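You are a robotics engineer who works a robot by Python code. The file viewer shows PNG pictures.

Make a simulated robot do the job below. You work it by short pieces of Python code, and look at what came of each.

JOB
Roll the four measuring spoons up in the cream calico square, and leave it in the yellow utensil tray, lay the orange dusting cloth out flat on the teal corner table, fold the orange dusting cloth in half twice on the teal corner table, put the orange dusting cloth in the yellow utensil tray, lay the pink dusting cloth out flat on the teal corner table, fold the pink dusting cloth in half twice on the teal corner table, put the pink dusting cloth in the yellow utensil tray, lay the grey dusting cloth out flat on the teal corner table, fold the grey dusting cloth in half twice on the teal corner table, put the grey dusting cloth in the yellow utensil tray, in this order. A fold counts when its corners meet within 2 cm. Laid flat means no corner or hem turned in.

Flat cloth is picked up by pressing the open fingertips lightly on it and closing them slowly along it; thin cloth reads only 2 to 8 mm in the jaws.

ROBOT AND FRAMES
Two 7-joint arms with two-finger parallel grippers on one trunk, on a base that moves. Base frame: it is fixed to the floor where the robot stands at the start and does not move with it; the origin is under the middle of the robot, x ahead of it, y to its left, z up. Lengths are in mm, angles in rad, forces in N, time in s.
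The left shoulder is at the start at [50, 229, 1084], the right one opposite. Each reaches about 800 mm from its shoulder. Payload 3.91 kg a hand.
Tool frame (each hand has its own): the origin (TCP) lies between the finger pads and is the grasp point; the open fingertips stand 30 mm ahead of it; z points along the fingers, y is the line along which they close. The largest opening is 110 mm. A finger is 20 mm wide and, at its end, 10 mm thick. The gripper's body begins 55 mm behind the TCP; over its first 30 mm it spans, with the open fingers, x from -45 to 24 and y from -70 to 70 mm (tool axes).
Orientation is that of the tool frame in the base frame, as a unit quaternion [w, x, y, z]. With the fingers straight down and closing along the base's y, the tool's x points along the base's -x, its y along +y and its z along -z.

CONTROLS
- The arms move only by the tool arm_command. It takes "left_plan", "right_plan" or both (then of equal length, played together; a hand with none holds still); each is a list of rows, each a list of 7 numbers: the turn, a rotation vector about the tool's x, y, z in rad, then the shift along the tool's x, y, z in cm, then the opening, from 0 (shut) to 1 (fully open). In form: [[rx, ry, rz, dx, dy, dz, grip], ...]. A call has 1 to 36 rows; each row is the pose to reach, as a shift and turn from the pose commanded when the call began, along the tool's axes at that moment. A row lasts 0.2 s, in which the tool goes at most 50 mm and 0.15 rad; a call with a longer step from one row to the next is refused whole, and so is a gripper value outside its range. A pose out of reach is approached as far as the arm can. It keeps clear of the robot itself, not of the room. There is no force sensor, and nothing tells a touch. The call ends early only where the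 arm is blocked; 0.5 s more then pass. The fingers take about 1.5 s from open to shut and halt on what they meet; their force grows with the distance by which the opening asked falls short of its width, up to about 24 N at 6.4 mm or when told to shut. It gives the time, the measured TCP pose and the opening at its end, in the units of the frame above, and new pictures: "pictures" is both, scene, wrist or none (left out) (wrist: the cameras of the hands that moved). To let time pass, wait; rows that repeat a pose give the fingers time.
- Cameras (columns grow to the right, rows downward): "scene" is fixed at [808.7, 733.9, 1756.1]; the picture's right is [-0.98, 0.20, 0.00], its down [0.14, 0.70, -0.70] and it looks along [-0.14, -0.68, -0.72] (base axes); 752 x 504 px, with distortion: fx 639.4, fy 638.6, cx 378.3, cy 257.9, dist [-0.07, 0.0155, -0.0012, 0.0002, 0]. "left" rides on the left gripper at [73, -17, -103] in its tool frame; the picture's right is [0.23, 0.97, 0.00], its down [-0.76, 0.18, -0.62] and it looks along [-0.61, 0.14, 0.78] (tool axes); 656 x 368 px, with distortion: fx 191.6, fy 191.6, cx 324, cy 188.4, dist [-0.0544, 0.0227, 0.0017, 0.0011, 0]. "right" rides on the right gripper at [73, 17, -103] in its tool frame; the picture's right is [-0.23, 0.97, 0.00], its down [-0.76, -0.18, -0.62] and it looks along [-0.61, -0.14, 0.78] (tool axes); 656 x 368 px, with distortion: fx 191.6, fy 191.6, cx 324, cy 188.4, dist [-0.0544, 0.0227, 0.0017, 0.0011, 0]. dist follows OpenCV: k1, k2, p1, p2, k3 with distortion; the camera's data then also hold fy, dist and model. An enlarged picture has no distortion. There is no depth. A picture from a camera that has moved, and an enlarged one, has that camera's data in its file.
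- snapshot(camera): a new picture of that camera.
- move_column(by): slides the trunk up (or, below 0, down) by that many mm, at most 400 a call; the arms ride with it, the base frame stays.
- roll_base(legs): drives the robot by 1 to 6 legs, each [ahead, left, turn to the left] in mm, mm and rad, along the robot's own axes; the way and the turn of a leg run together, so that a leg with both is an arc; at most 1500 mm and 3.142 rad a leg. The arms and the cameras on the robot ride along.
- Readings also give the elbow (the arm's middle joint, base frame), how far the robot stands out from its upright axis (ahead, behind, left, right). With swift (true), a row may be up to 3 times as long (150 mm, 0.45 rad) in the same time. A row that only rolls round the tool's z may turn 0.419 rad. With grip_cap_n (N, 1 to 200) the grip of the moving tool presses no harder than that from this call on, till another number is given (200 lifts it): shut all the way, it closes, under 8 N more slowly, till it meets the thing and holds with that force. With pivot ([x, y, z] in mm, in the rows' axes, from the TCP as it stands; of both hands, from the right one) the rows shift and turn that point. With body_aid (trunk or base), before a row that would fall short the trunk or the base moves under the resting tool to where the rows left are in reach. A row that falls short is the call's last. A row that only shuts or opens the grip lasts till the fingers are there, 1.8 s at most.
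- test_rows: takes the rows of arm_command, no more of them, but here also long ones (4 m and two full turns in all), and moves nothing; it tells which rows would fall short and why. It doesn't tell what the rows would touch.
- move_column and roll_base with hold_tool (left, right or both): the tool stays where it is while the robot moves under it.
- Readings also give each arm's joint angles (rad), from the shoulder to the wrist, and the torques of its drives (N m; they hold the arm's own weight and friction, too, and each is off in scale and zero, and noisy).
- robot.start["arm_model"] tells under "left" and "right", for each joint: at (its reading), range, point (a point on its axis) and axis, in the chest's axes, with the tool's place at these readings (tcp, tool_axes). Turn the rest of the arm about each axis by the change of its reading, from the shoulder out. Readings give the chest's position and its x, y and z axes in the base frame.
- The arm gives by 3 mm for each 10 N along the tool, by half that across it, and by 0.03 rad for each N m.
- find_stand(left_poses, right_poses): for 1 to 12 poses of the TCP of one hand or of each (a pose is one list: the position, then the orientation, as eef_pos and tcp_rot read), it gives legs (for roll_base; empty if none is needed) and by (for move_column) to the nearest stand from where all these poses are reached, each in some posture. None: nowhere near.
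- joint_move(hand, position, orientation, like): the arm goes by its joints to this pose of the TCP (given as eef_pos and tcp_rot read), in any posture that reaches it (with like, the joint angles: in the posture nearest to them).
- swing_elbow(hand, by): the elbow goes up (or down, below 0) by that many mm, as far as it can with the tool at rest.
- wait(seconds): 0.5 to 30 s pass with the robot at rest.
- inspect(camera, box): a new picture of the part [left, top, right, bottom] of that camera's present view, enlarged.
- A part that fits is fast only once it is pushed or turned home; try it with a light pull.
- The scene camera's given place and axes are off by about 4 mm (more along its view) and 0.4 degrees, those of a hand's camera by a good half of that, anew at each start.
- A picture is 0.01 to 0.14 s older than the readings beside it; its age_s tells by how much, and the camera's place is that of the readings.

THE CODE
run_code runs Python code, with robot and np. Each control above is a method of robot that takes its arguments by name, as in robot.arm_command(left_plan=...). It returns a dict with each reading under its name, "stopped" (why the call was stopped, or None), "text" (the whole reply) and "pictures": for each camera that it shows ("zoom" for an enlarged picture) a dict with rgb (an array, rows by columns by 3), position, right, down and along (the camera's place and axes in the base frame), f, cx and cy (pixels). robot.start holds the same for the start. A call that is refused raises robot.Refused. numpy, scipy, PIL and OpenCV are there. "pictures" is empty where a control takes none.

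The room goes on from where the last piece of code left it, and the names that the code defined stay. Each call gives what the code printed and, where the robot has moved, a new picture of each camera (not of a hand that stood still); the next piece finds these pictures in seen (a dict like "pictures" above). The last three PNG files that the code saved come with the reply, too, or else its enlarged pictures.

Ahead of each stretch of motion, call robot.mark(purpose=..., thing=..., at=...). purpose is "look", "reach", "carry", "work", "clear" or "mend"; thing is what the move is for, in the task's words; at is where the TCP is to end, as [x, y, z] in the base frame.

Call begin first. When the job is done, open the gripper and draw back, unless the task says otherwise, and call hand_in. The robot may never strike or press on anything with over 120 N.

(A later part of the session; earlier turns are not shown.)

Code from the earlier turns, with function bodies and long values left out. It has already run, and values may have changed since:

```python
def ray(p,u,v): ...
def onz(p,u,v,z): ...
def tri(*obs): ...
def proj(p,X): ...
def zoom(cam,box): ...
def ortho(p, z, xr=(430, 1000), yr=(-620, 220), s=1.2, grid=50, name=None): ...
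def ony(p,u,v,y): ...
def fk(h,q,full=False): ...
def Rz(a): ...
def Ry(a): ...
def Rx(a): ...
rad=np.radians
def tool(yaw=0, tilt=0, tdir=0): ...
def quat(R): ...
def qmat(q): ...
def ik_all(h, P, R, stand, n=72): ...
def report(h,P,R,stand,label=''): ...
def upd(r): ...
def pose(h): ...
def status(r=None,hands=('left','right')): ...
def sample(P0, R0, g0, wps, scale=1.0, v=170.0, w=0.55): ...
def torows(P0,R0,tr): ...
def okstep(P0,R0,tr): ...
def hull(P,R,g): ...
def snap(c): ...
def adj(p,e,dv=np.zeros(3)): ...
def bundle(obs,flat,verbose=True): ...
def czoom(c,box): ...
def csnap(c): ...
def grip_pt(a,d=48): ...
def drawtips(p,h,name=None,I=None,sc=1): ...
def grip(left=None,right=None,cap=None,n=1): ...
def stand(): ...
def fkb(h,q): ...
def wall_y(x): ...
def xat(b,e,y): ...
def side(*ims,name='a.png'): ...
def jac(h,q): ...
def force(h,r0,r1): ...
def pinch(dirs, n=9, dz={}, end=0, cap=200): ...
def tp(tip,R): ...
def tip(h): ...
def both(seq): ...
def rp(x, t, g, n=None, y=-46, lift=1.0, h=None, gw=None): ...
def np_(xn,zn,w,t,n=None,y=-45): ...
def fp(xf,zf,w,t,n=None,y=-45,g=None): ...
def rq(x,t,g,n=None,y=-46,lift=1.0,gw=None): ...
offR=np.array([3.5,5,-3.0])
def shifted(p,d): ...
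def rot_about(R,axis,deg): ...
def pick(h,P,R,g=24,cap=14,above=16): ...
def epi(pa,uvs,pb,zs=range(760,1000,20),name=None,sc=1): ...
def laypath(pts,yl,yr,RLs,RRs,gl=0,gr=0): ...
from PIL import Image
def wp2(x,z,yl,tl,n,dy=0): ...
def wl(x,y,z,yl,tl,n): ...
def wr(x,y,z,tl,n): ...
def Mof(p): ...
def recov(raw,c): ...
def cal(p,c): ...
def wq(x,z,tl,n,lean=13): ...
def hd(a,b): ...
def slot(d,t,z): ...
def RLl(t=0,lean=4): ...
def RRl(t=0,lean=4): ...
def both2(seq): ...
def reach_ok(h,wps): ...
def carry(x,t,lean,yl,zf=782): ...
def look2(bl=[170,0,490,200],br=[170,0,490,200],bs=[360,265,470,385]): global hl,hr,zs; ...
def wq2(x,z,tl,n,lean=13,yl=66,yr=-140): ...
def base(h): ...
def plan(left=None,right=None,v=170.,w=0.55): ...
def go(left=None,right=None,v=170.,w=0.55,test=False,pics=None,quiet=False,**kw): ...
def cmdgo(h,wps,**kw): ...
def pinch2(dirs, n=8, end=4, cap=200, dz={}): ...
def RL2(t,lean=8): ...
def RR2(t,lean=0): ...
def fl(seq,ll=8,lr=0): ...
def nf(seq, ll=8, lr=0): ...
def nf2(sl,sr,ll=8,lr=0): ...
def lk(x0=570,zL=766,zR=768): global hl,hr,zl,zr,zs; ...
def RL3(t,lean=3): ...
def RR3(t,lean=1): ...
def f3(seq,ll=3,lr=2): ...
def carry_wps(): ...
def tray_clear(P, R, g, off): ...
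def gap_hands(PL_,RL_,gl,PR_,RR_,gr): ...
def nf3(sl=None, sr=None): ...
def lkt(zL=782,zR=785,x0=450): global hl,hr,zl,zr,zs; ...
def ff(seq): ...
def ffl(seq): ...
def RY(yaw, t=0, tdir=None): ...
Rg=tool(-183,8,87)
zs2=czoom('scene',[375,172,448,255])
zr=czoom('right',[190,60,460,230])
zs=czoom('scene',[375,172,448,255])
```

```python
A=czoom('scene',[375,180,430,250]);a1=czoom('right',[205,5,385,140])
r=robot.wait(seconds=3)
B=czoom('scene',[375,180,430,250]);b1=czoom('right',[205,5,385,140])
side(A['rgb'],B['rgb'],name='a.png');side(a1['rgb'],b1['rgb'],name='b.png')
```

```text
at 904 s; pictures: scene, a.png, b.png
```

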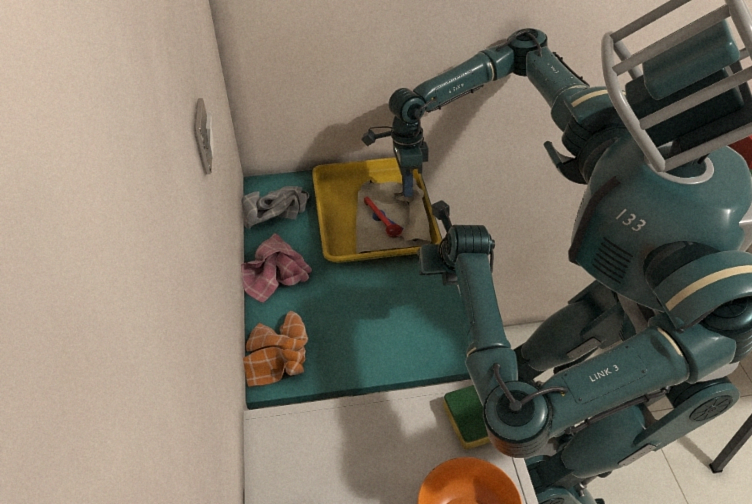

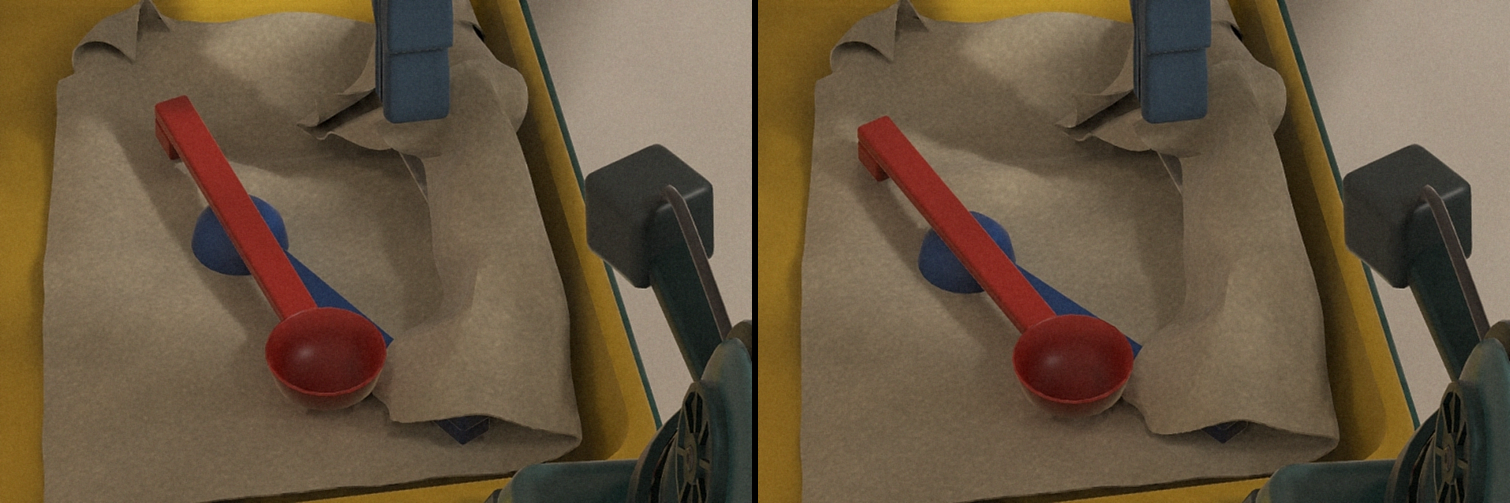

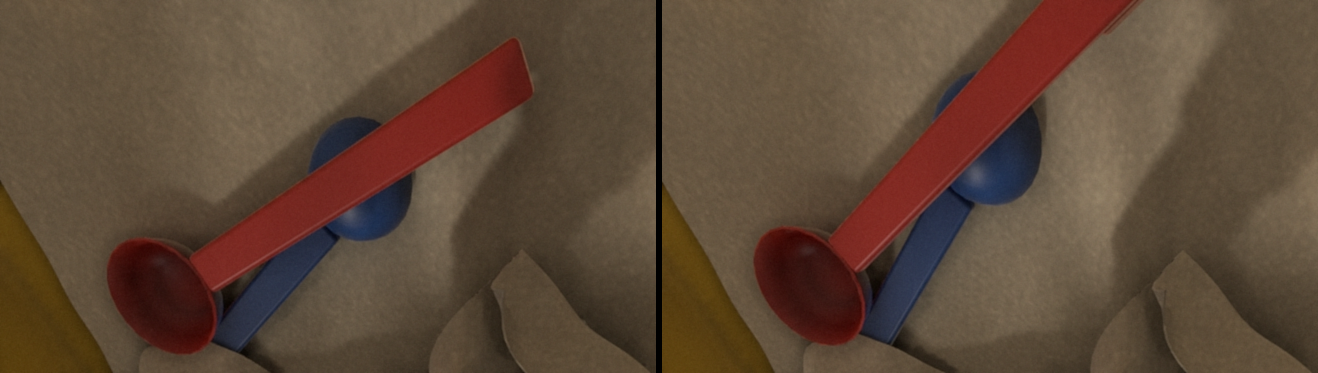

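```python
from scipy import ndimage as ndi
def findred(p,z=785,xr=(500,700),yr=(-430,-220)):
    im=np.array(ortho(p,z,xr,yr,2,grid=0)).astype(float)
    m=(im[...,0]>2.0*im[...,1])&(im[...,0]>2.0*im[...,2])&(im[...,0]>40)
    m=ndi.binary_fill_holes(ndi.binary_closing(m,iterations=2))
    d=ndi.distance_transform_edt(m);i=np.unravel_index(d.argmax(),d.shape)
    c=np.array([xr[1]-i[0]/2,yr[1]-i[1]/2]);I,J=np.nonzero(m);P=np.stack([xr[1]-I/2,yr[1]-J/2],1)
    rr=np.linalg.norm(P-c,axis=1);h=P[(rr>24)&(rr<60)].mean(0)-c;h/=np.linalg.norm(h)
    return c,h,d.max()/2
print(findred(csnap('right')))
robot.mark(purpose='mend',thing='red measuring spoon',at=[590,-300,810])
Ro=tool(-183,10,177)
Wp=[(tp([495,-354,820],tool(-183,5,140)),tool(-183,5,140),0,2),(tp([462,-354,806],Ro),Ro,0,3),(tp([460,-354,806],Ro),Ro,26,3),(tp([452,-354,835],Ro),Ro,30,2),(tp([520,-330,850],tool(-125)),tool(-125),30,6),(tp([590,-304,812],tool(-52)),tool(-52),30,7)]
r=go(right=Wp,grip_cap_n=200,w=0.72)
hr=csnap('right');c,h,rad_=findred(hr);print(c,h,rad_,np.degrees(np.arctan2(h[0],-h[1])))
zs=czoom('scene',[365,170,455,255]);side(ortho(hr,785,(480,700),(-430,-220),2.4,grid=20),zs['rgb'],name='a.png')
if not r['stopped'] and 15<rad_<22:
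    a=np.degrees(np.arctan2(h[0],-h[1]))+3;h=np.array([np.sin(rad(a)),-np.cos(rad(a))]);Rr=tool(-90+a)
    g=c+35*h+[2,0]
    r=go(right=[([g[0],g[1],826],Rr,28,2),([g[0],g[1],809.8],Rr,26,2)],quiet=True)
    r=grip(right=0,cap=10)
    if 9<r['right_width']<14: r=go(right=[([g[0],g[1],832],Rr,0,3)])
zr=czoom('right',[200,40,440,230]);zs=czoom('scene',[365,170,455,255]);side(zr['rgb'],zs['rgb'],name='b.png')
```

```text
(array([ 576., -273.]), array([ 0.33197049, -0.94328977]), np.float64(17.219175357722563))
t 913.1 stopped: None
  right [589.2, -303.3, 842.0] z [-0.    0.01 -1.  ] x [-0.61  0.79  0.01] w 29.4 elb [ 327. -439. 1090.] q [ 1.67  1.25 -1.86  1.84 -1.59  1.38 -1.69]
[ 563. -269.] [ 0.48329602 -0.875457  ] 18.384776310850235 28.900892164514367
widths 24.6 11.5 None
t 916.7 stopped: None
  right [583.4, -298.2, 832.5] z [-0.  0. -1.] x [-0.53  0.85  0.  ] w 11.5 elb [ 327. -439. 1089.] q [ 1.67  1.26 -1.88  1.87 -1.61  1.35 -1.56]
at 917 s; pictures: scene, right, a.png, b.png
```

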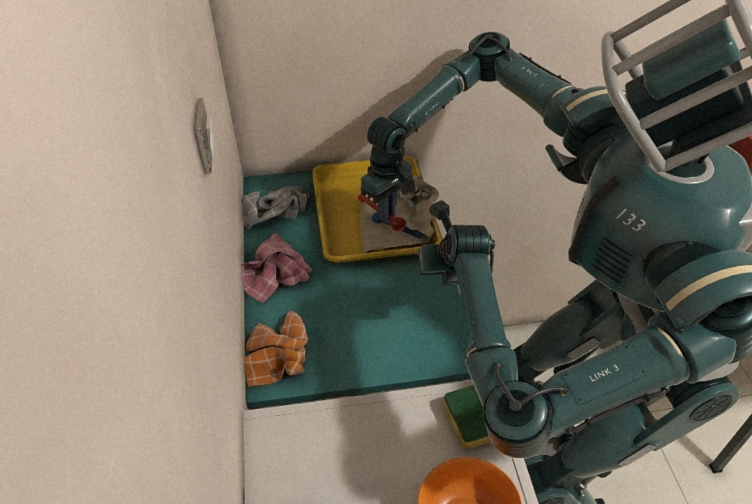

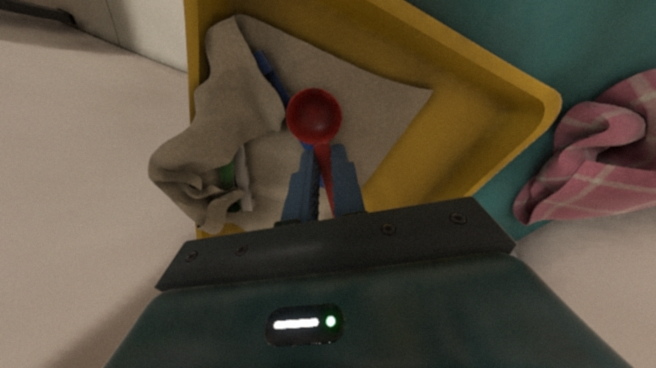

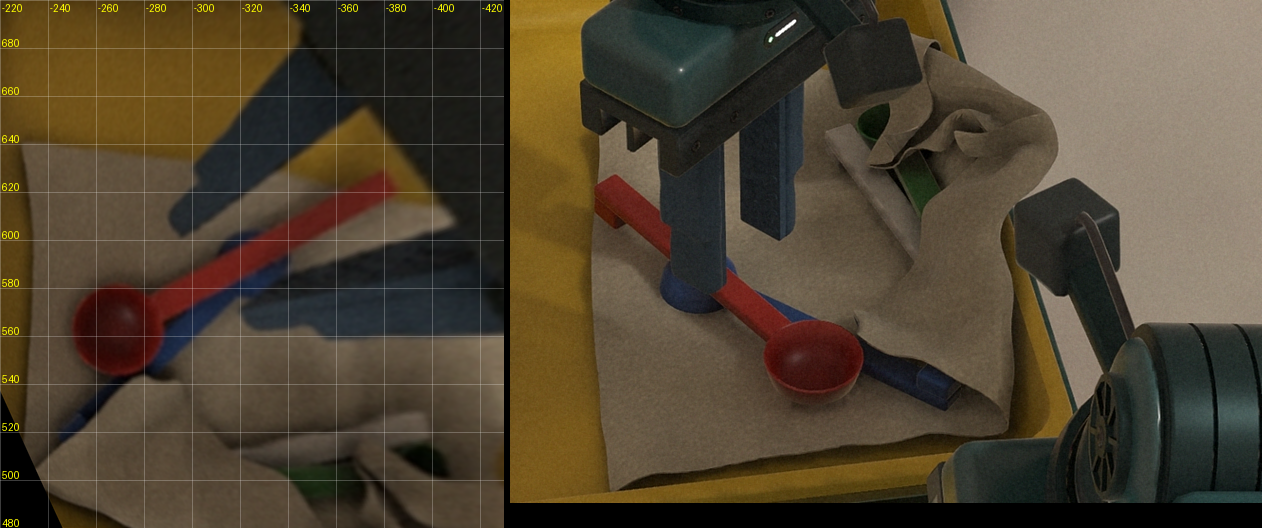

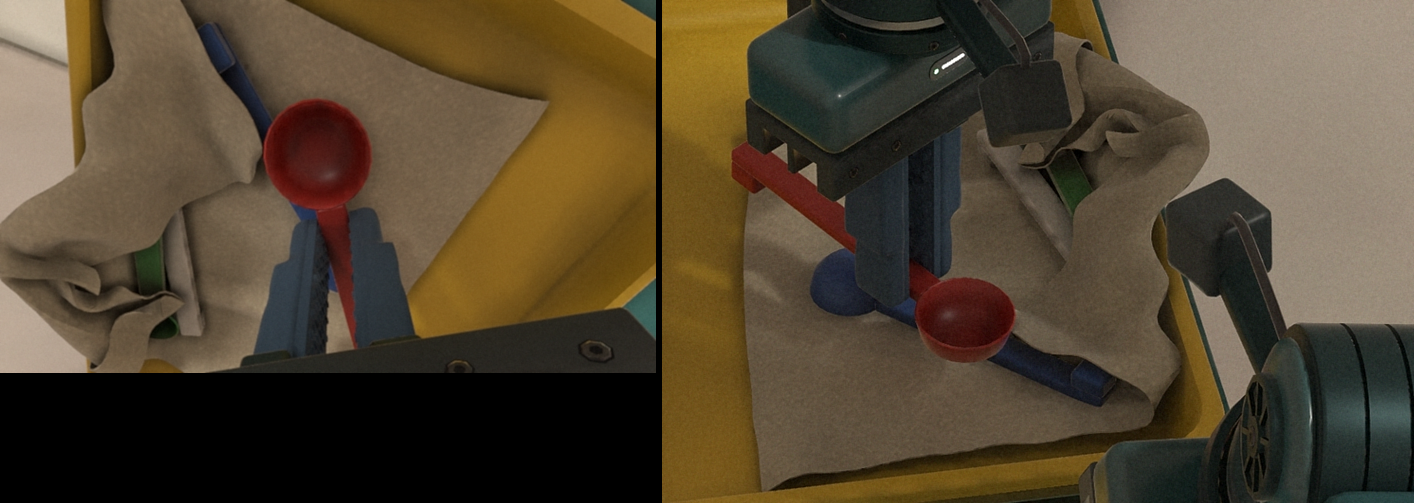

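```python
robot.mark(purpose='mend',thing='red measuring spoon',at=[668,-318,809.5])
R4=tool(-94)
Wp=[([640,-310,832],tool(-80),0,4),([668,-318,822],R4,0,3),([668,-318,809.6],R4,0,3),([668,-318,809.6],R4,22,3),([666,-316,836],R4,22,2),([560,-292,845],tool(-60),22,6)]
if go(right=Wp,test=True): r=go(right=Wp,grip_cap_n=200)
zr=czoom('right',[230,60,410,230]);zs=czoom('scene',[385,180,450,252]);side(zr['rgb'],zs['rgb'],name='a.png')
zl=czoom('left',[290,0,410,70]);Image.fromarray(zl['rgb']).save('b.png')
```

```text
right rows 21 min tip z 780 body z 865 max x 740 y -373..-192
every row is in reach
t 921.8 stopped: None
  right [559.9, -290.7, 845.0] z [-0.  0. -1.] x [-0.5   0.87  0.  ] w 22.1 elb [ 308. -445. 1089.] q [ 1.68  1.32 -1.86  1.98 -1.62  1.39 -1.48]
at 922 s; pictures: scene, right, a.png, b.png
```

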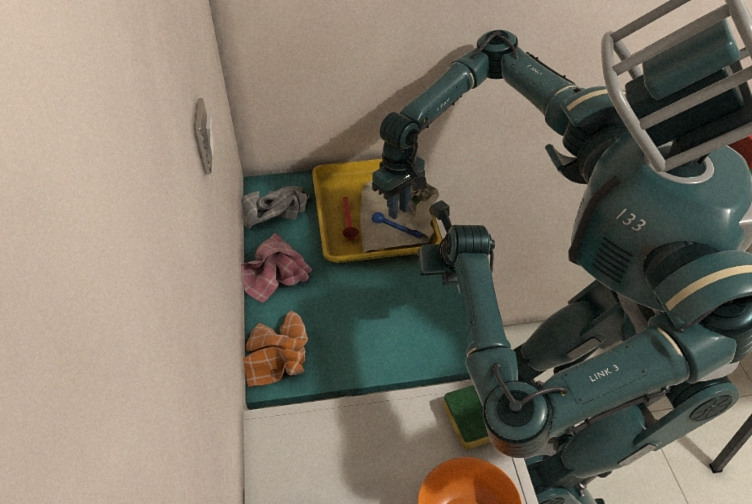

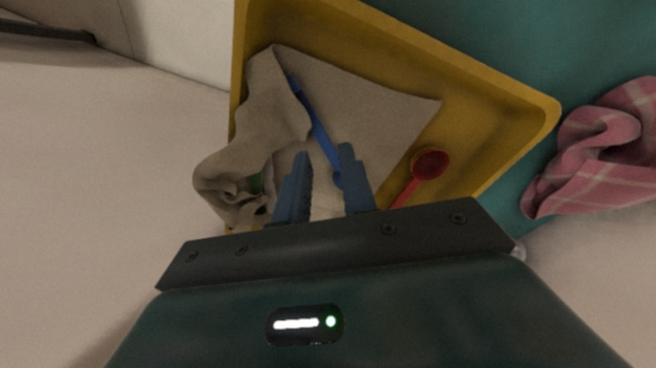

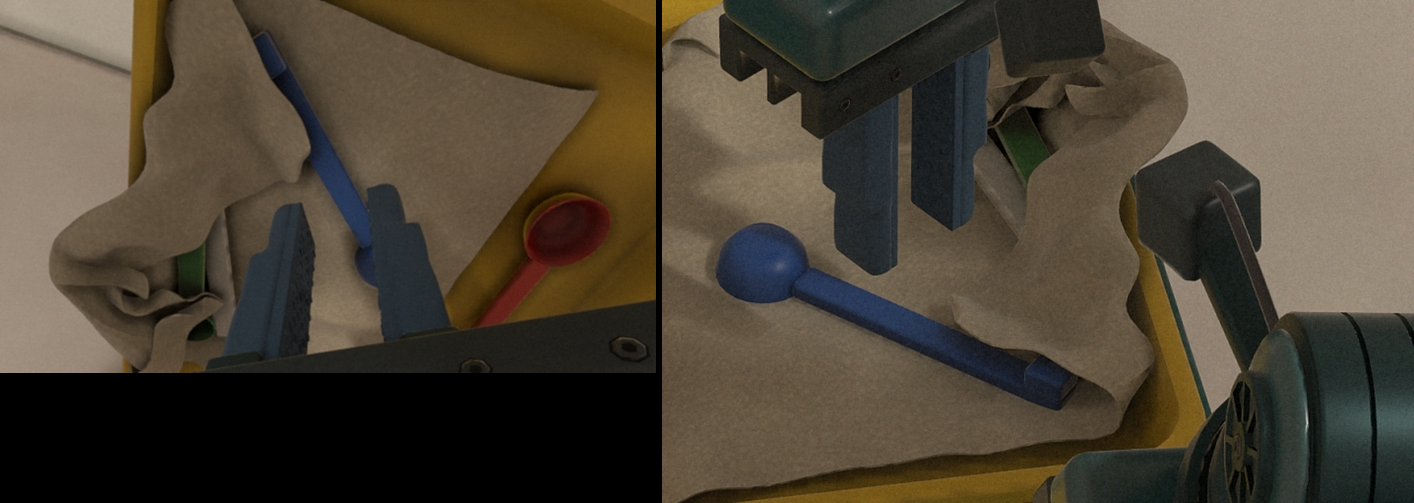

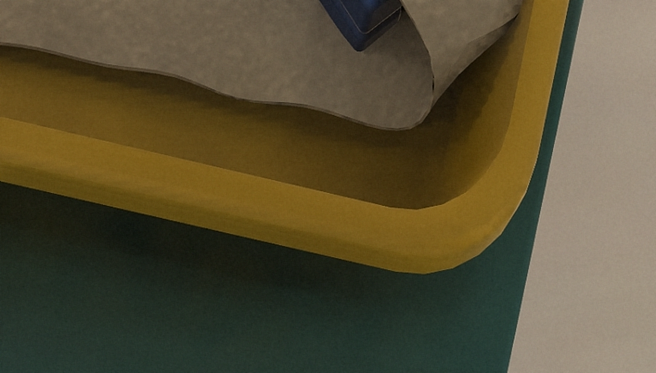

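```python
zsS=shifted(zs,offR)
for n,a,b in[('tip',(298,181),(295,293)),('tip2',(311,155),(293,320)),('s1',(295,108),(345,346)),('s2',(265,63),(398,362)),('dome',(385,262),(100,263)),('junc',(368,240),(140,283)),('foot',(268,55),(390,372)),('notch',(240,190),(345,255))]:
    X,e=tri((zr,*a),(zsS,*b));print(n,np.round(X,1),e)
z1=czoom('right',[275,85,345,165]);z2=czoom('scene',[405,208,443,243]);side(z1['rgb'],z2['rgb'],name='a.png')
hr=csnap('right');ortho(hr,775,(440,660),(-470,-210),3.2,grid=10,name='b.png')
```

```text
tip [ 539.1 -296.3  777.2] [1.9, 1.9]
tip2 [ 542.2 -283.5  777.2] [1.3, 1.3]
s1 [ 530.5 -265.9  779.6] [2.2, 2.2]
s2 [ 516.3 -253.6  780.7] [2.3, 2.3]
dome [ 595.3 -331.5  769.9] [1.1, 1.1]
junc [ 583.4 -324.   765.1] [0.9, 0.9]
foot [ 518.  -251.4  778.7] [0.9, 0.9]
notch [ 517.  -309.2  777.4] [0.5, 0.5]
at 922 s; pictures: a.png, b.png
```

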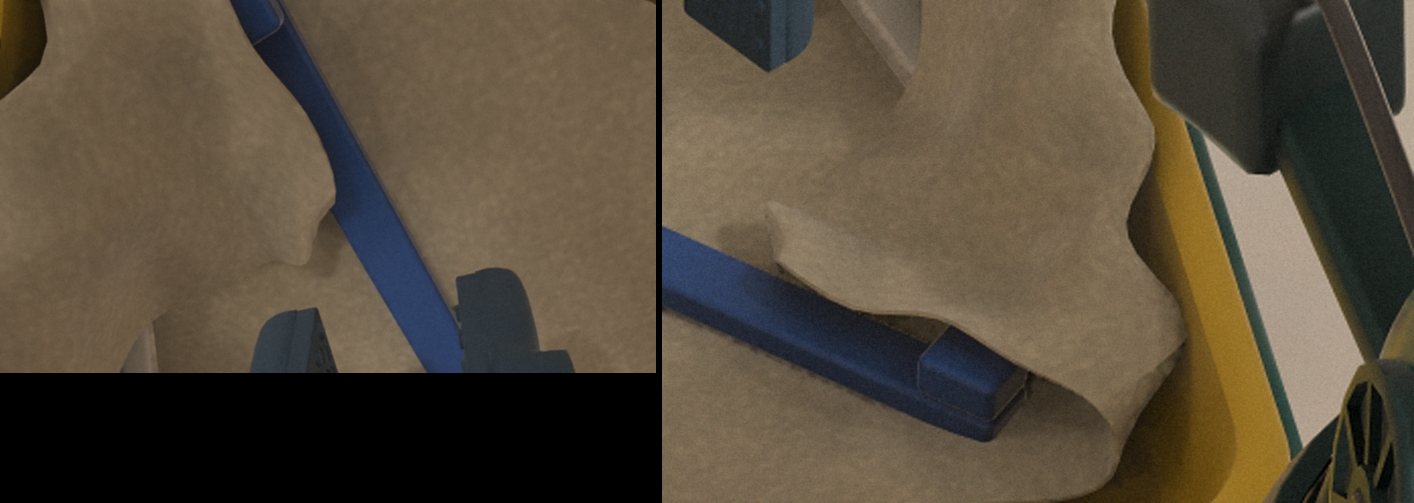

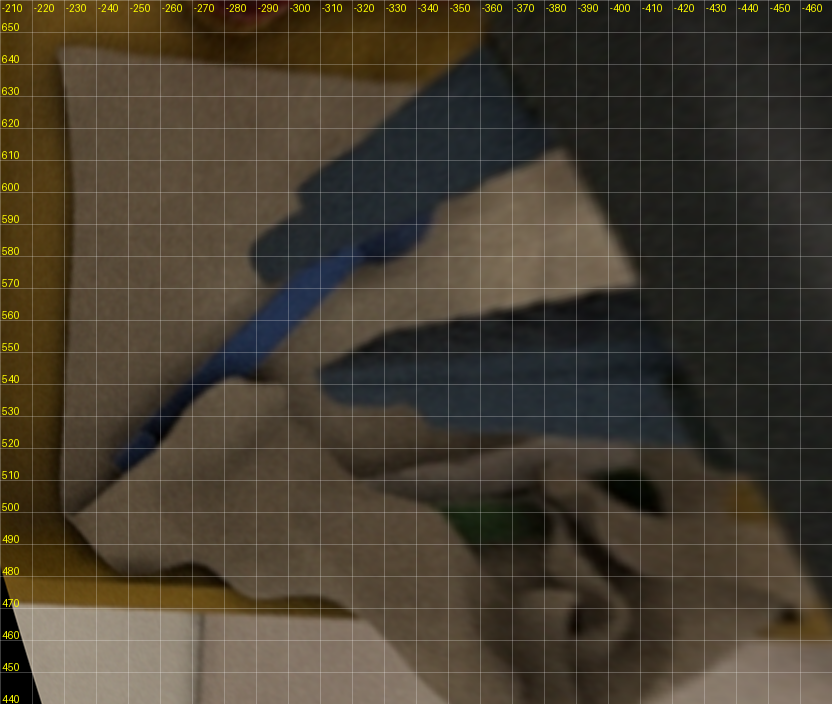

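```python
R1=RY(-60,-8);c=np.array([539,-285,777.0])
robot.mark(purpose='mend',thing='cream calico square',at=list(np.round(tp(c,R1))))
r=go(right=[(tp(c+[2,0,18],R1),R1,23,3),(tp(c,R1),R1,23,3)])
zr=czoom('right',[270,90,390,210]);zs=czoom('scene',[395,200,443,245]);side(zr['rgb'],zs['rgb'],name='a.png')
```

```text
t 923.3 stopped: None
  right [542.8, -281.9, 806.5] z [-0.12 -0.07 -0.99] x [-0.5   0.87 -0.  ] w 22.1 elb [ 334. -437. 1086.] q [ 1.65  1.23 -1.96  1.96 -1.65  1.41 -1.4 ]
at 923 s; pictures: scene, right, a.png
```

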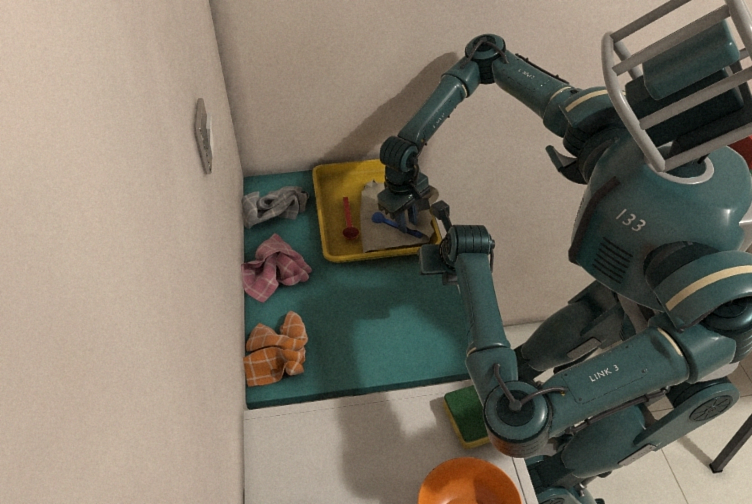

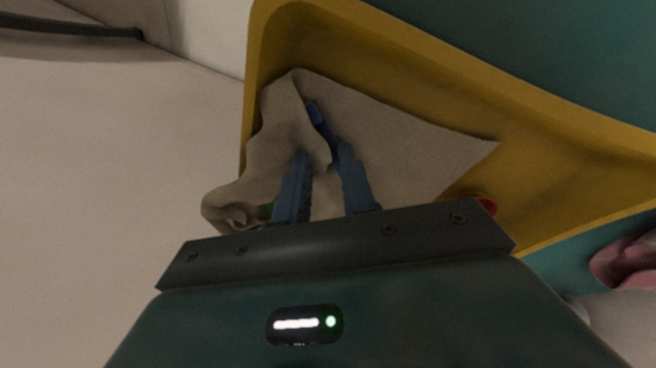

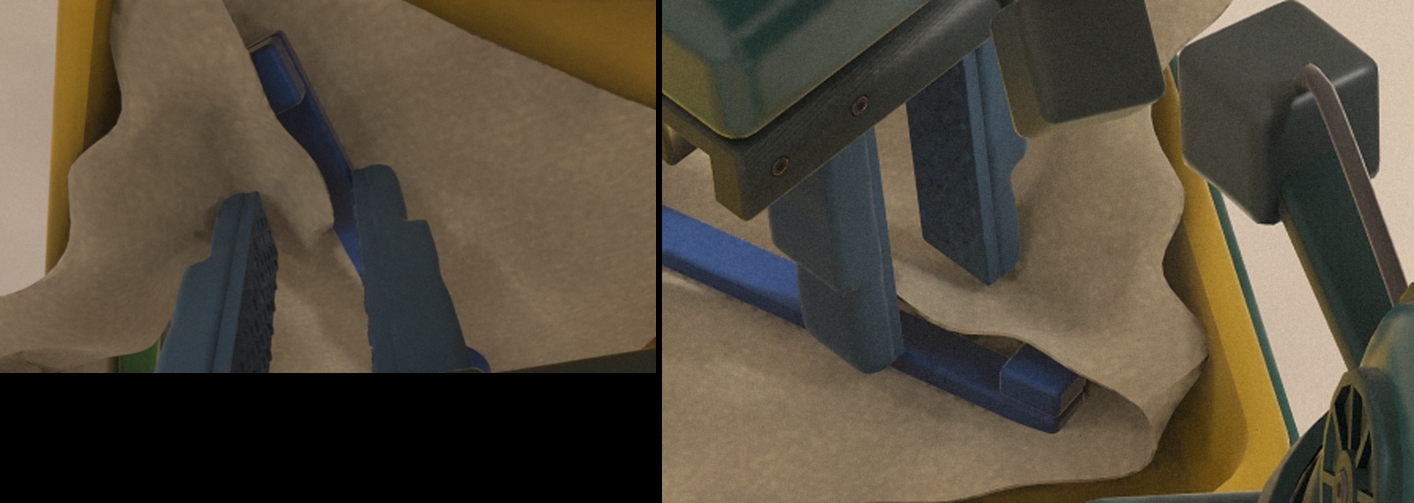

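```python
r=pinch2({'right':np.array([-0.87,-0.5,0])*0.12},n=5,end=4.5,cap=200,dz={'right':-1.5})
r=grip(right=0,cap=5)
if r['right_width']>1:
    Ra=RY(-75,-6)
    r=go(right=[(tp([528,-281,800],Ra),Ra,0,3)])
zr=czoom('right',[250,70,410,230]);zs=czoom('scene',[395,195,445,248]);side(zr['rgb'],zs['rgb'],name='a.png')
```

```text
t 925.1 stopped: None
  right [540.5, -283.3, 805.4] z [-0.12 -0.07 -0.99] x [-0.5   0.87 -0.  ] w 3.7 elb [ 331. -438. 1085.] q [ 1.65  1.24 -1.96  1.97 -1.65  1.41 -1.41]
widths 24.6 1.6 None
t 926.7 stopped: None
  right [530.5, -279.4, 829.8] z [-0.1  -0.03 -0.99] x [-0.26  0.97 -0.  ] w 1.8 elb [ 311. -444. 1088.] q [ 1.68  1.31 -1.91  2.03 -1.61  1.44 -1.15]
at 927 s; pictures: scene, right, a.png
```

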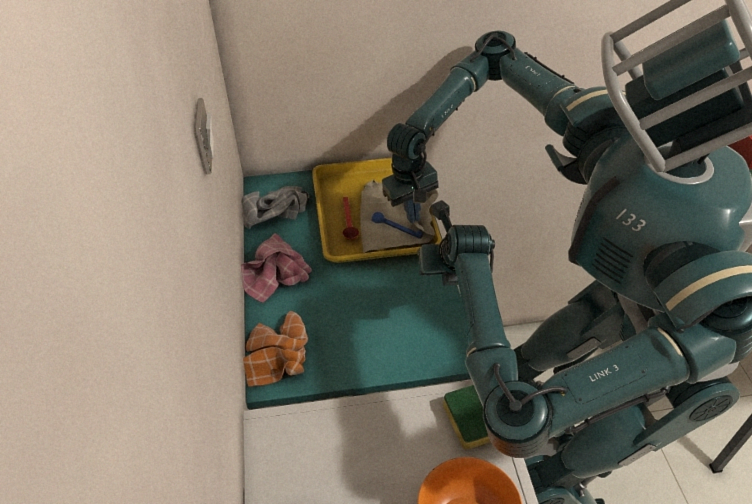

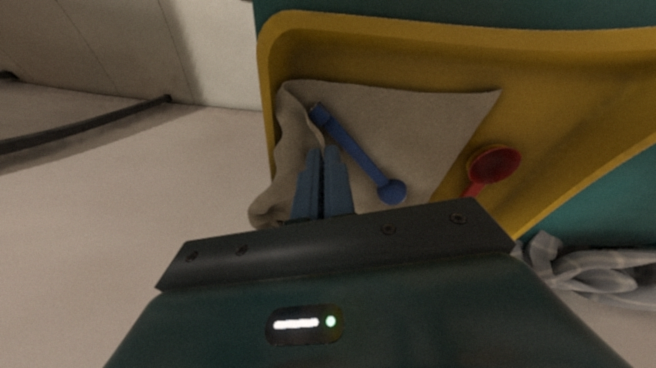

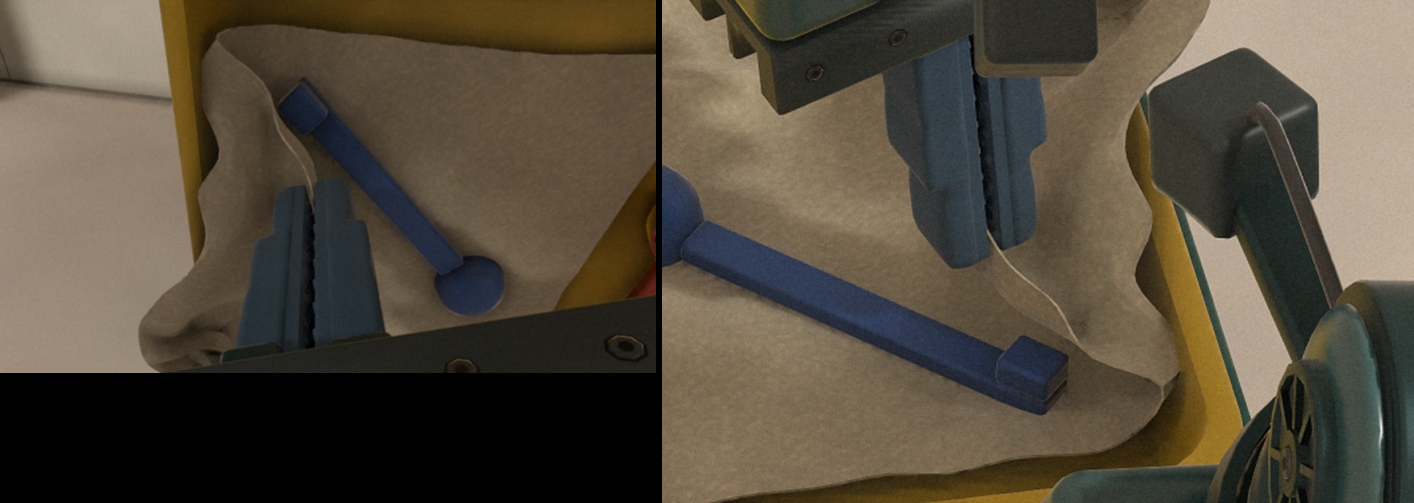

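```python
Rb=tool(-105,2,180);Rc2=tool(-130,6,180);Rc=tool(-145,10,180)
Wp=[(tp([504,-268,820],Rb),Rb,0,3),(tp([472,-251,821],Rc2),Rc2,0,3),(tp([445,-241,802],Rc),Rc,0,3),(tp([443,-241,800],Rc),Rc,28,4),(tp([436,-238,822],Rc),Rc,28,2)]
print([gap_hands(*pose('left'),24,w[0],w[1],0)[0] for w in Wp])
if go(right=Wp,test=True):
    robot.mark(purpose='mend',thing='cream calico square',at=[450,-241,831])
    r=go(right=Wp,grip_cap_n=200)
zr=czoom('right',[270,30,560,230]);zs=czoom('scene',[385,170,465,260]);side(zr['rgb'],zs['rgb'],name='a.png')
```

```text
[96.9, 98.7, 110.9, 110.4, 106.1]
right rows 24 min tip z 796 body z 873 max x 617 y -336..-152
every row is in reach
t 931.8 stopped: None
  right [441.1, -237.5, 852.0] z [-0.17  0.   -0.98] x [ 0.81  0.57 -0.14] w 27.6 elb [ 270. -453. 1086.] q [ 1.66  1.45 -1.85  2.36 -1.57  1.54  0.26]
at 932 s; pictures: scene, right, a.png
```

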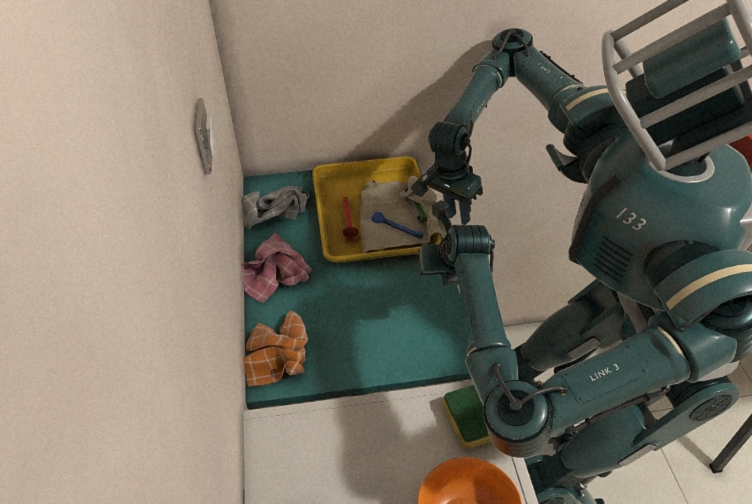

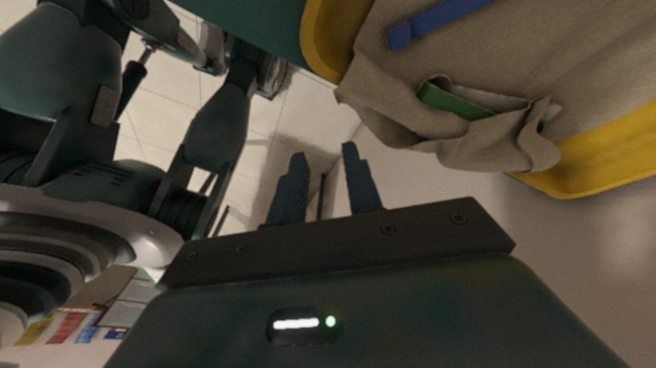

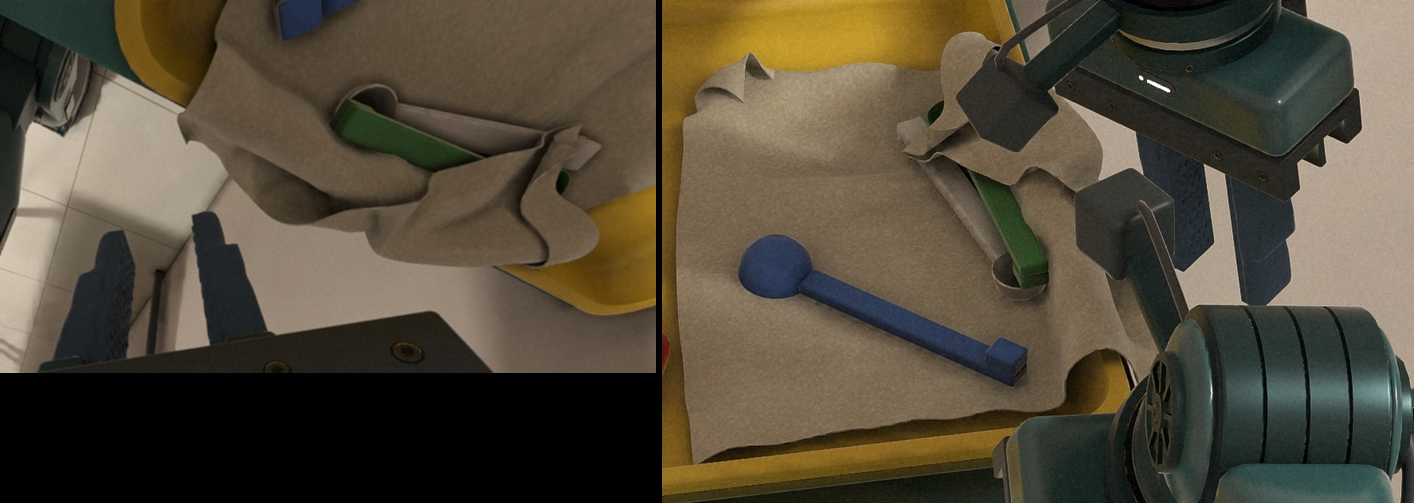

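```python
z1=czoom('right',[400,55,570,185]);z2=czoom('scene',[398,174,443,226]);side(z1['rgb'],z2['rgb'],name='a.png')
hr=czoom('right',[330,0,620,230]);zsS=shifted(zs,offR)
ortho(hr,782,(430,600),(-470,-210),3.4,grid=10,name='b.png');ortho(zsS,782,(430,650),(-470,-210),3.4,grid=10,name='z.png')
```

```text
at 932 s; pictures: a.png, b.png, z.png
```

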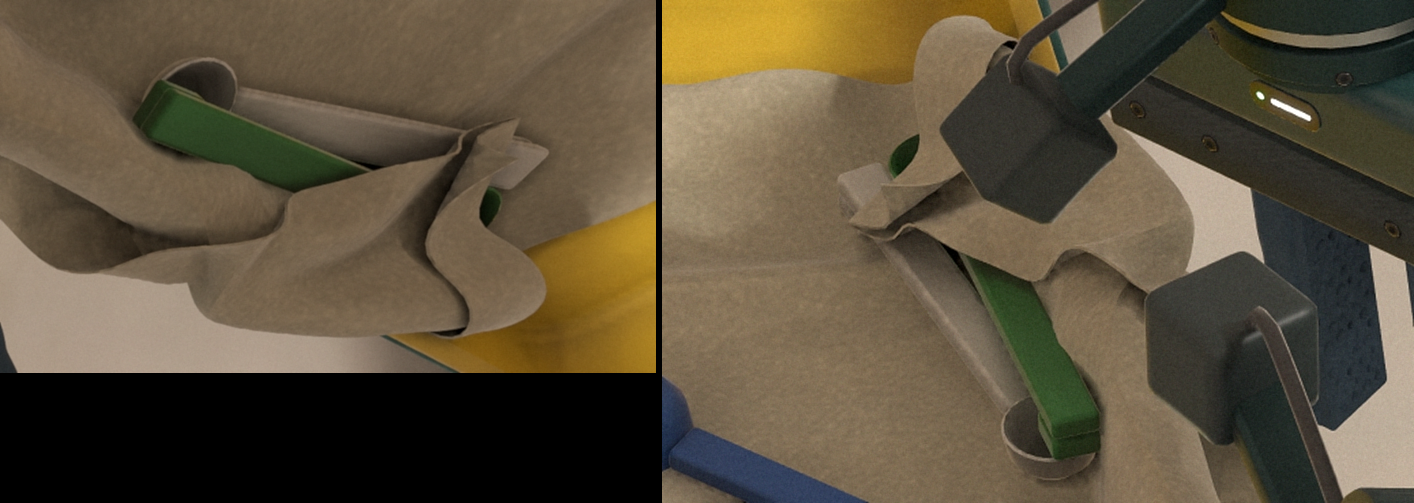

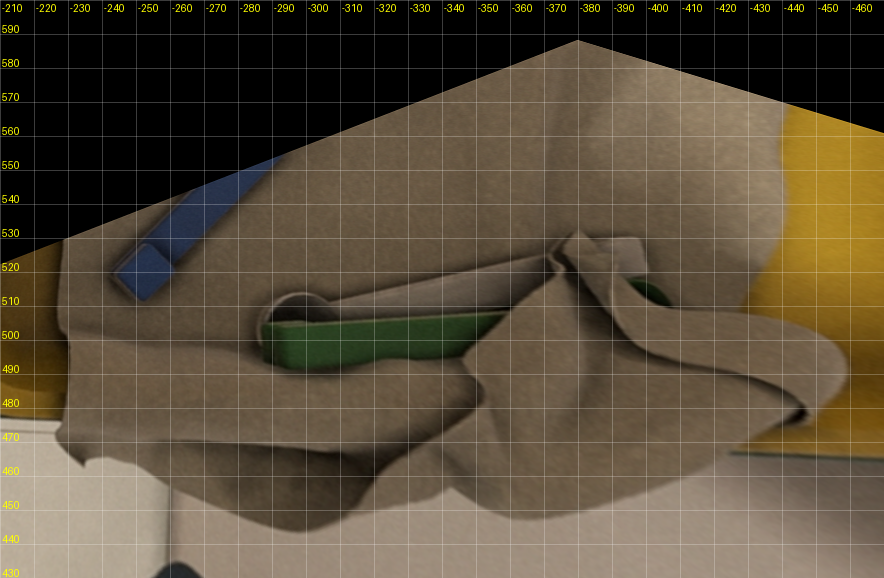

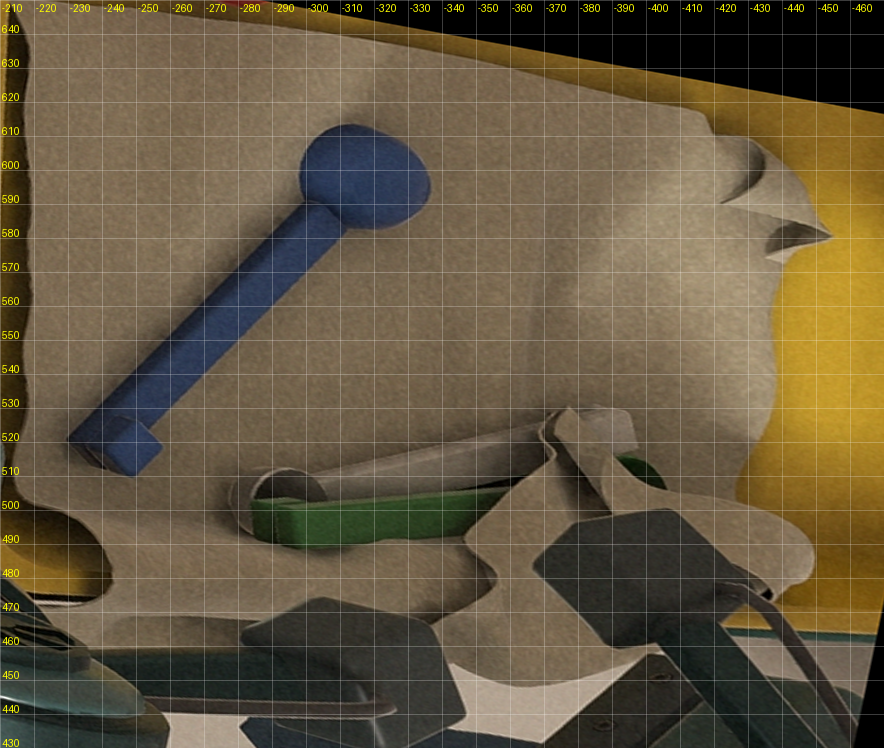

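```python
z2S=shifted(z2,offR)
for n,a,b in[('tip',(516,120),(186,226)),('tip b',(463,133),(205,235)),('edge',(438,215),(228,186)),('green A',(143,124),(437,412)),('green B',(165,92),(378,418)),('white end',(548,152),(177,176)),('white end2',(510,189),(217,164)),('near edge',(293,194),(380,280))]:
    X,e=tri((z1,*a),(z2S,*b));print(n,np.round(X,1),e)
```

```text
tip [ 531.9 -373.5  785.8] [1.7, 1.7]
tip b [ 524.8 -379.7  774.2] [0.2, 0.2]
edge [ 497.6 -464.4  717.1] [0.8, 0.8]
green A [ 494.6 -284.2  794.8] [2.0, 2.0]
green B [ 505.8 -284.1  795.2] [0.9, 0.9]
white end [ 530.1 -389.2  787.6] [1.0, 1.0]
white end2 [ 520.2 -388.7  790.3] [1.2, 1.2]
near edge [ 495.  -336.2  792.3] [2.2, 2.2]
at 932 s; pictures: none, as the robot has not moved
```

```python
Rb_=tool(-46.5)
Wp=[(tp([470,-245,832],tool(-120)),tool(-120),22,3),(tp([520,-260,822],tool(-70)),tool(-70),18,5),(tp([535,-266,793],Rb_),Rb_,18,4)]
print([gap_hands(*pose('left'),24,w[0],w[1],0)[0] for w in Wp])
if go(right=Wp,test=True):
    robot.mark(purpose='reach',thing='blue measuring spoon',at=[535,-266,800])
    r=go(right=Wp)
hr=csnap('right');zs=czoom('scene',[385,170,465,260]);zsS=shifted(zs,offR)
side(ortho(hr,772.5,(480,610),(-350,-220),4.5,grid=10),ortho(zsS,772.5,(480,610),(-350,-220),4.5,grid=10),name='a.png')
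```

```text
[79.8, 80.0, 105.9]
right rows 16 min tip z 793 body z 878 max x 617 y -347..-145
every row is in reach
t 935.3 stopped: None
  right [534.8, -264.9, 823.4] z [ 0. -0. -1.] x [-0.69  0.73 -0.  ] w 17.7 elb [ 306. -446. 1085.] q [ 1.68  1.33 -1.93  2.1  -1.68  1.34 -1.59]
at 935 s; pictures: scene, right, a.png
```

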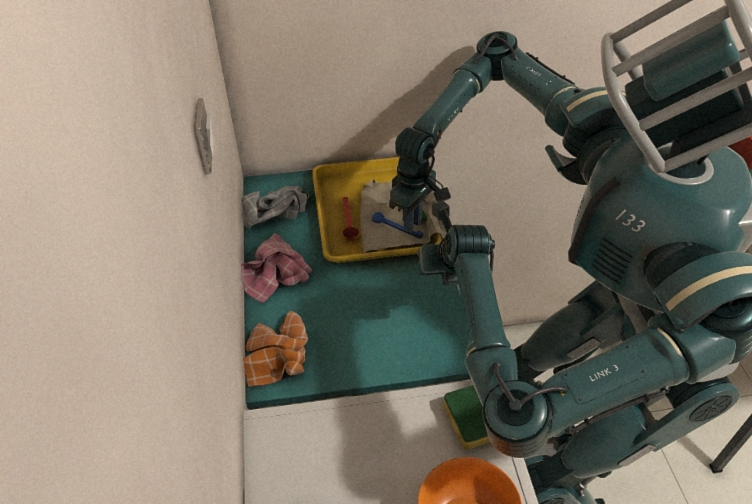

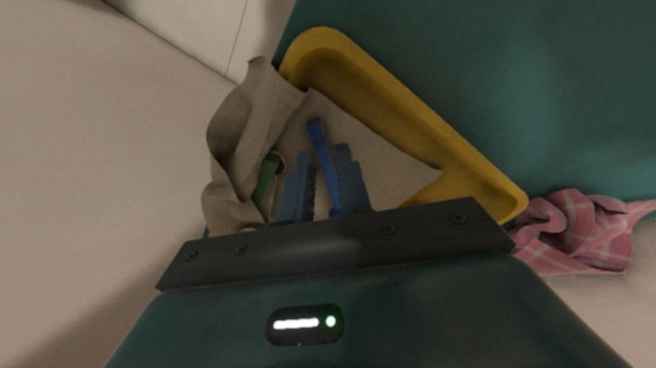

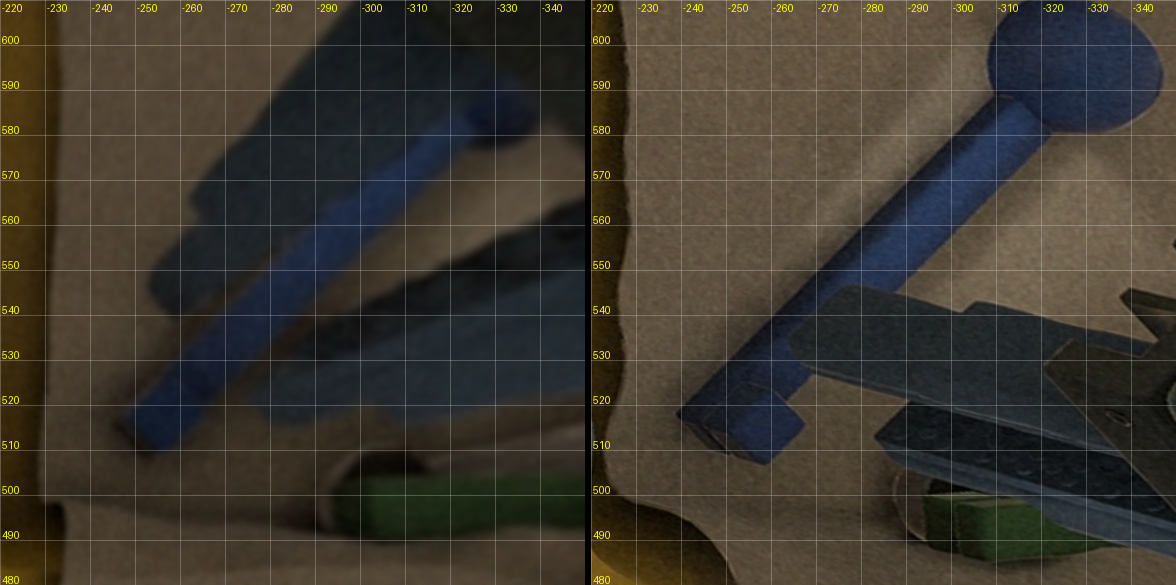

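```python
r=go(right=[([532.5,-265.5,805],Rb_,19,3),([532.5,-265.5,799.5],Rb_,19,2)],quiet=True)
print(pose('right')[0])
r=grip(right=0,cap=10)
if 8<r['right_width']<14:
    robot.mark(purpose='carry',thing='blue measuring spoon',at=[511,-270.5,801])
    R2=tool(-75.5)
    r=go(right=[([532,-266,803],Rb_,0,1),([519,-269,803.5],tool(-63),0,3),([511,-270.5,802],R2,0,4)])
zr=czoom('right',[230,60,430,240]);zs=czoom('scene',[385,170,450,255]);side(zr['rgb'],zs['rgb'],name='a.png')
```

```text
[ 531.7 -264.2  799.2]
widths 24.6 11.7 None
t 939.4 stopped: None
  right [511.0, -269.4, 802.4] z [ 0.  0. -1.] x [-0.25  0.97 -0.  ] w 11.7 elb [ 286. -450. 1077.] q [ 1.59  1.4  -1.92  2.16 -1.76  1.29 -1.08]
at 940 s; pictures: scene, right, a.png
```

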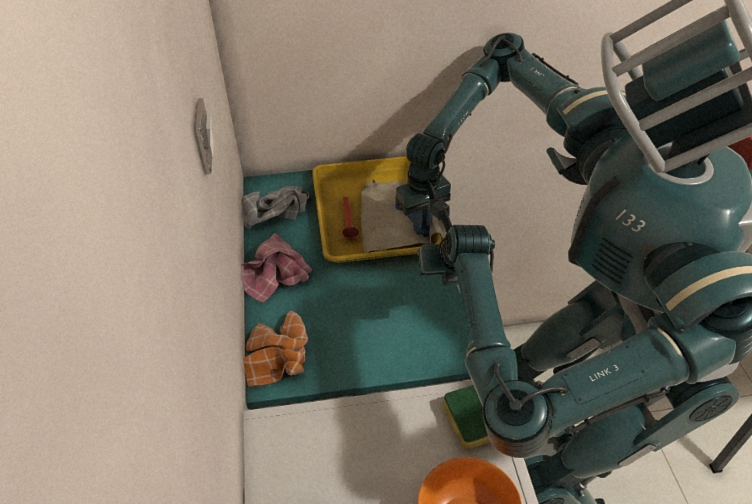

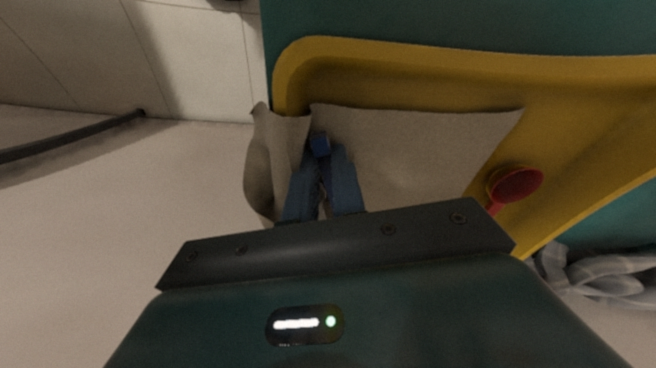

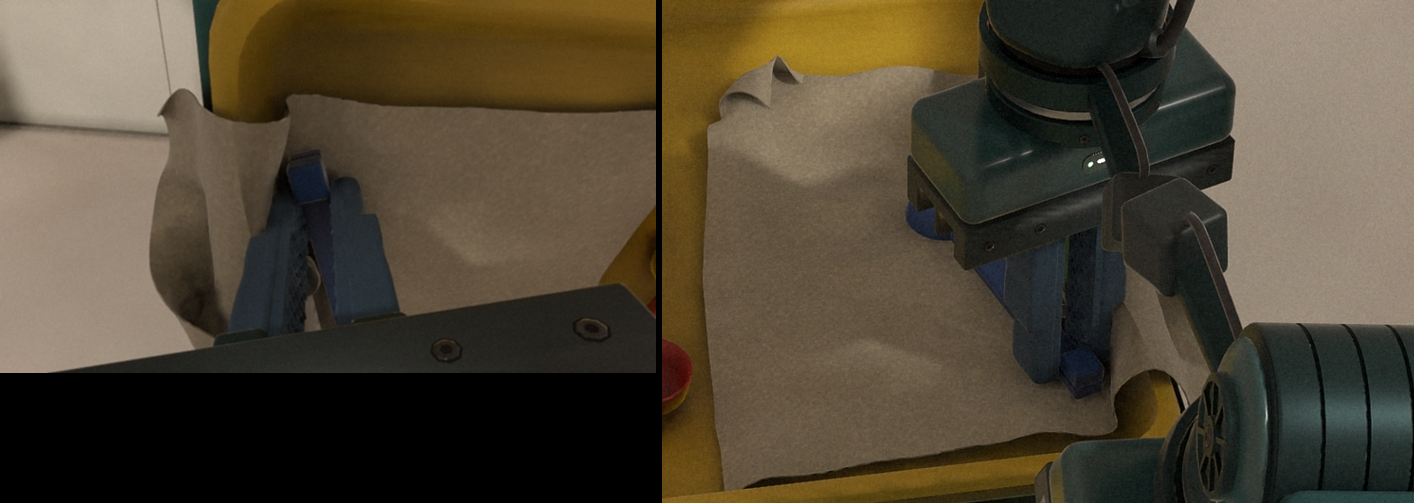

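```python
zsS=shifted(zs,offR)
print('dome far edge',onz(zsS,245,216,772).round(1),'near-cam edge',onz(zsS,275,240,771).round(1))
z2=czoom('scene',[398,190,428,225]);Image.fromarray(z2['rgb']).save('z.png')
hr=csnap('right');print(findred(hr,783,xr=(600,740),yr=(-430,-230)))
```

```text
dome far edge [ 547.9 -357.5  772. ] near-cam edge [ 539.3 -342.3  771. ]
(array([ 667.5, -284. ]), array([-0.13408546, -0.99096977]), np.float64(18.33712082089225))
at 940 s; pictures: z.png
```

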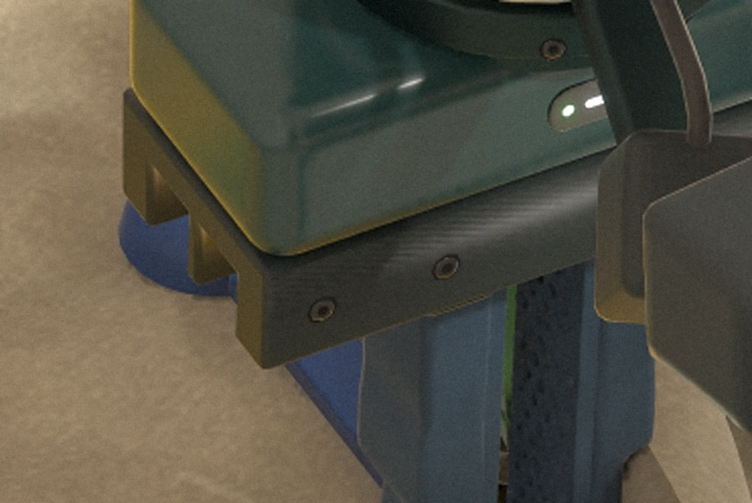

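```python
robot.mark(purpose='reach',thing='red measuring spoon',at=[668,-318,809.5])
R2=tool(-75.5);R4=tool(-94)
r=go(right=[([511,-270.5,800.3],R2,0,1),([512.5,-270.3,800.3],R2,16.5,3),([518,-270,834],R2,18,3),([640,-310,838],tool(-90),21,5),([668,-318,826],R4,21,2),([668,-318,809.3],R4,21,3)],grip_cap_n=200)
zs=czoom('scene',[385,170,450,255]);zsS=shifted(zs,offR)
r=grip(right=0,cap=10)
zr=czoom('right',[230,60,430,240]);side(zr['rgb'],zs['rgb'],name='a.png')
ortho(zsS,775,(440,650),(-470,-210),3.4,grid=10,name='z.png')
print(findred(csnap('right'),783,xr=(600,740),yr=(-430,-230)),pose('right')[0])
```

```text
t 943.4 stopped: None
  right [667.8, -316.8, 809.2] z [ 0.  0. -1.] x [0.07 1.   0.  ] w 21.4 elb [ 393. -407. 1082.] q [ 1.59  1.02 -1.87  1.46 -1.53  1.29 -1.11]
widths 24.6 11.5 None
(array([ 668.5, -281.5]), array([-0.09852669, -0.99513441]), np.float64(18.82153022471871)) [ 667.6 -317.1  809.3]
at 945 s; pictures: scene, right, a.png, z.png
```

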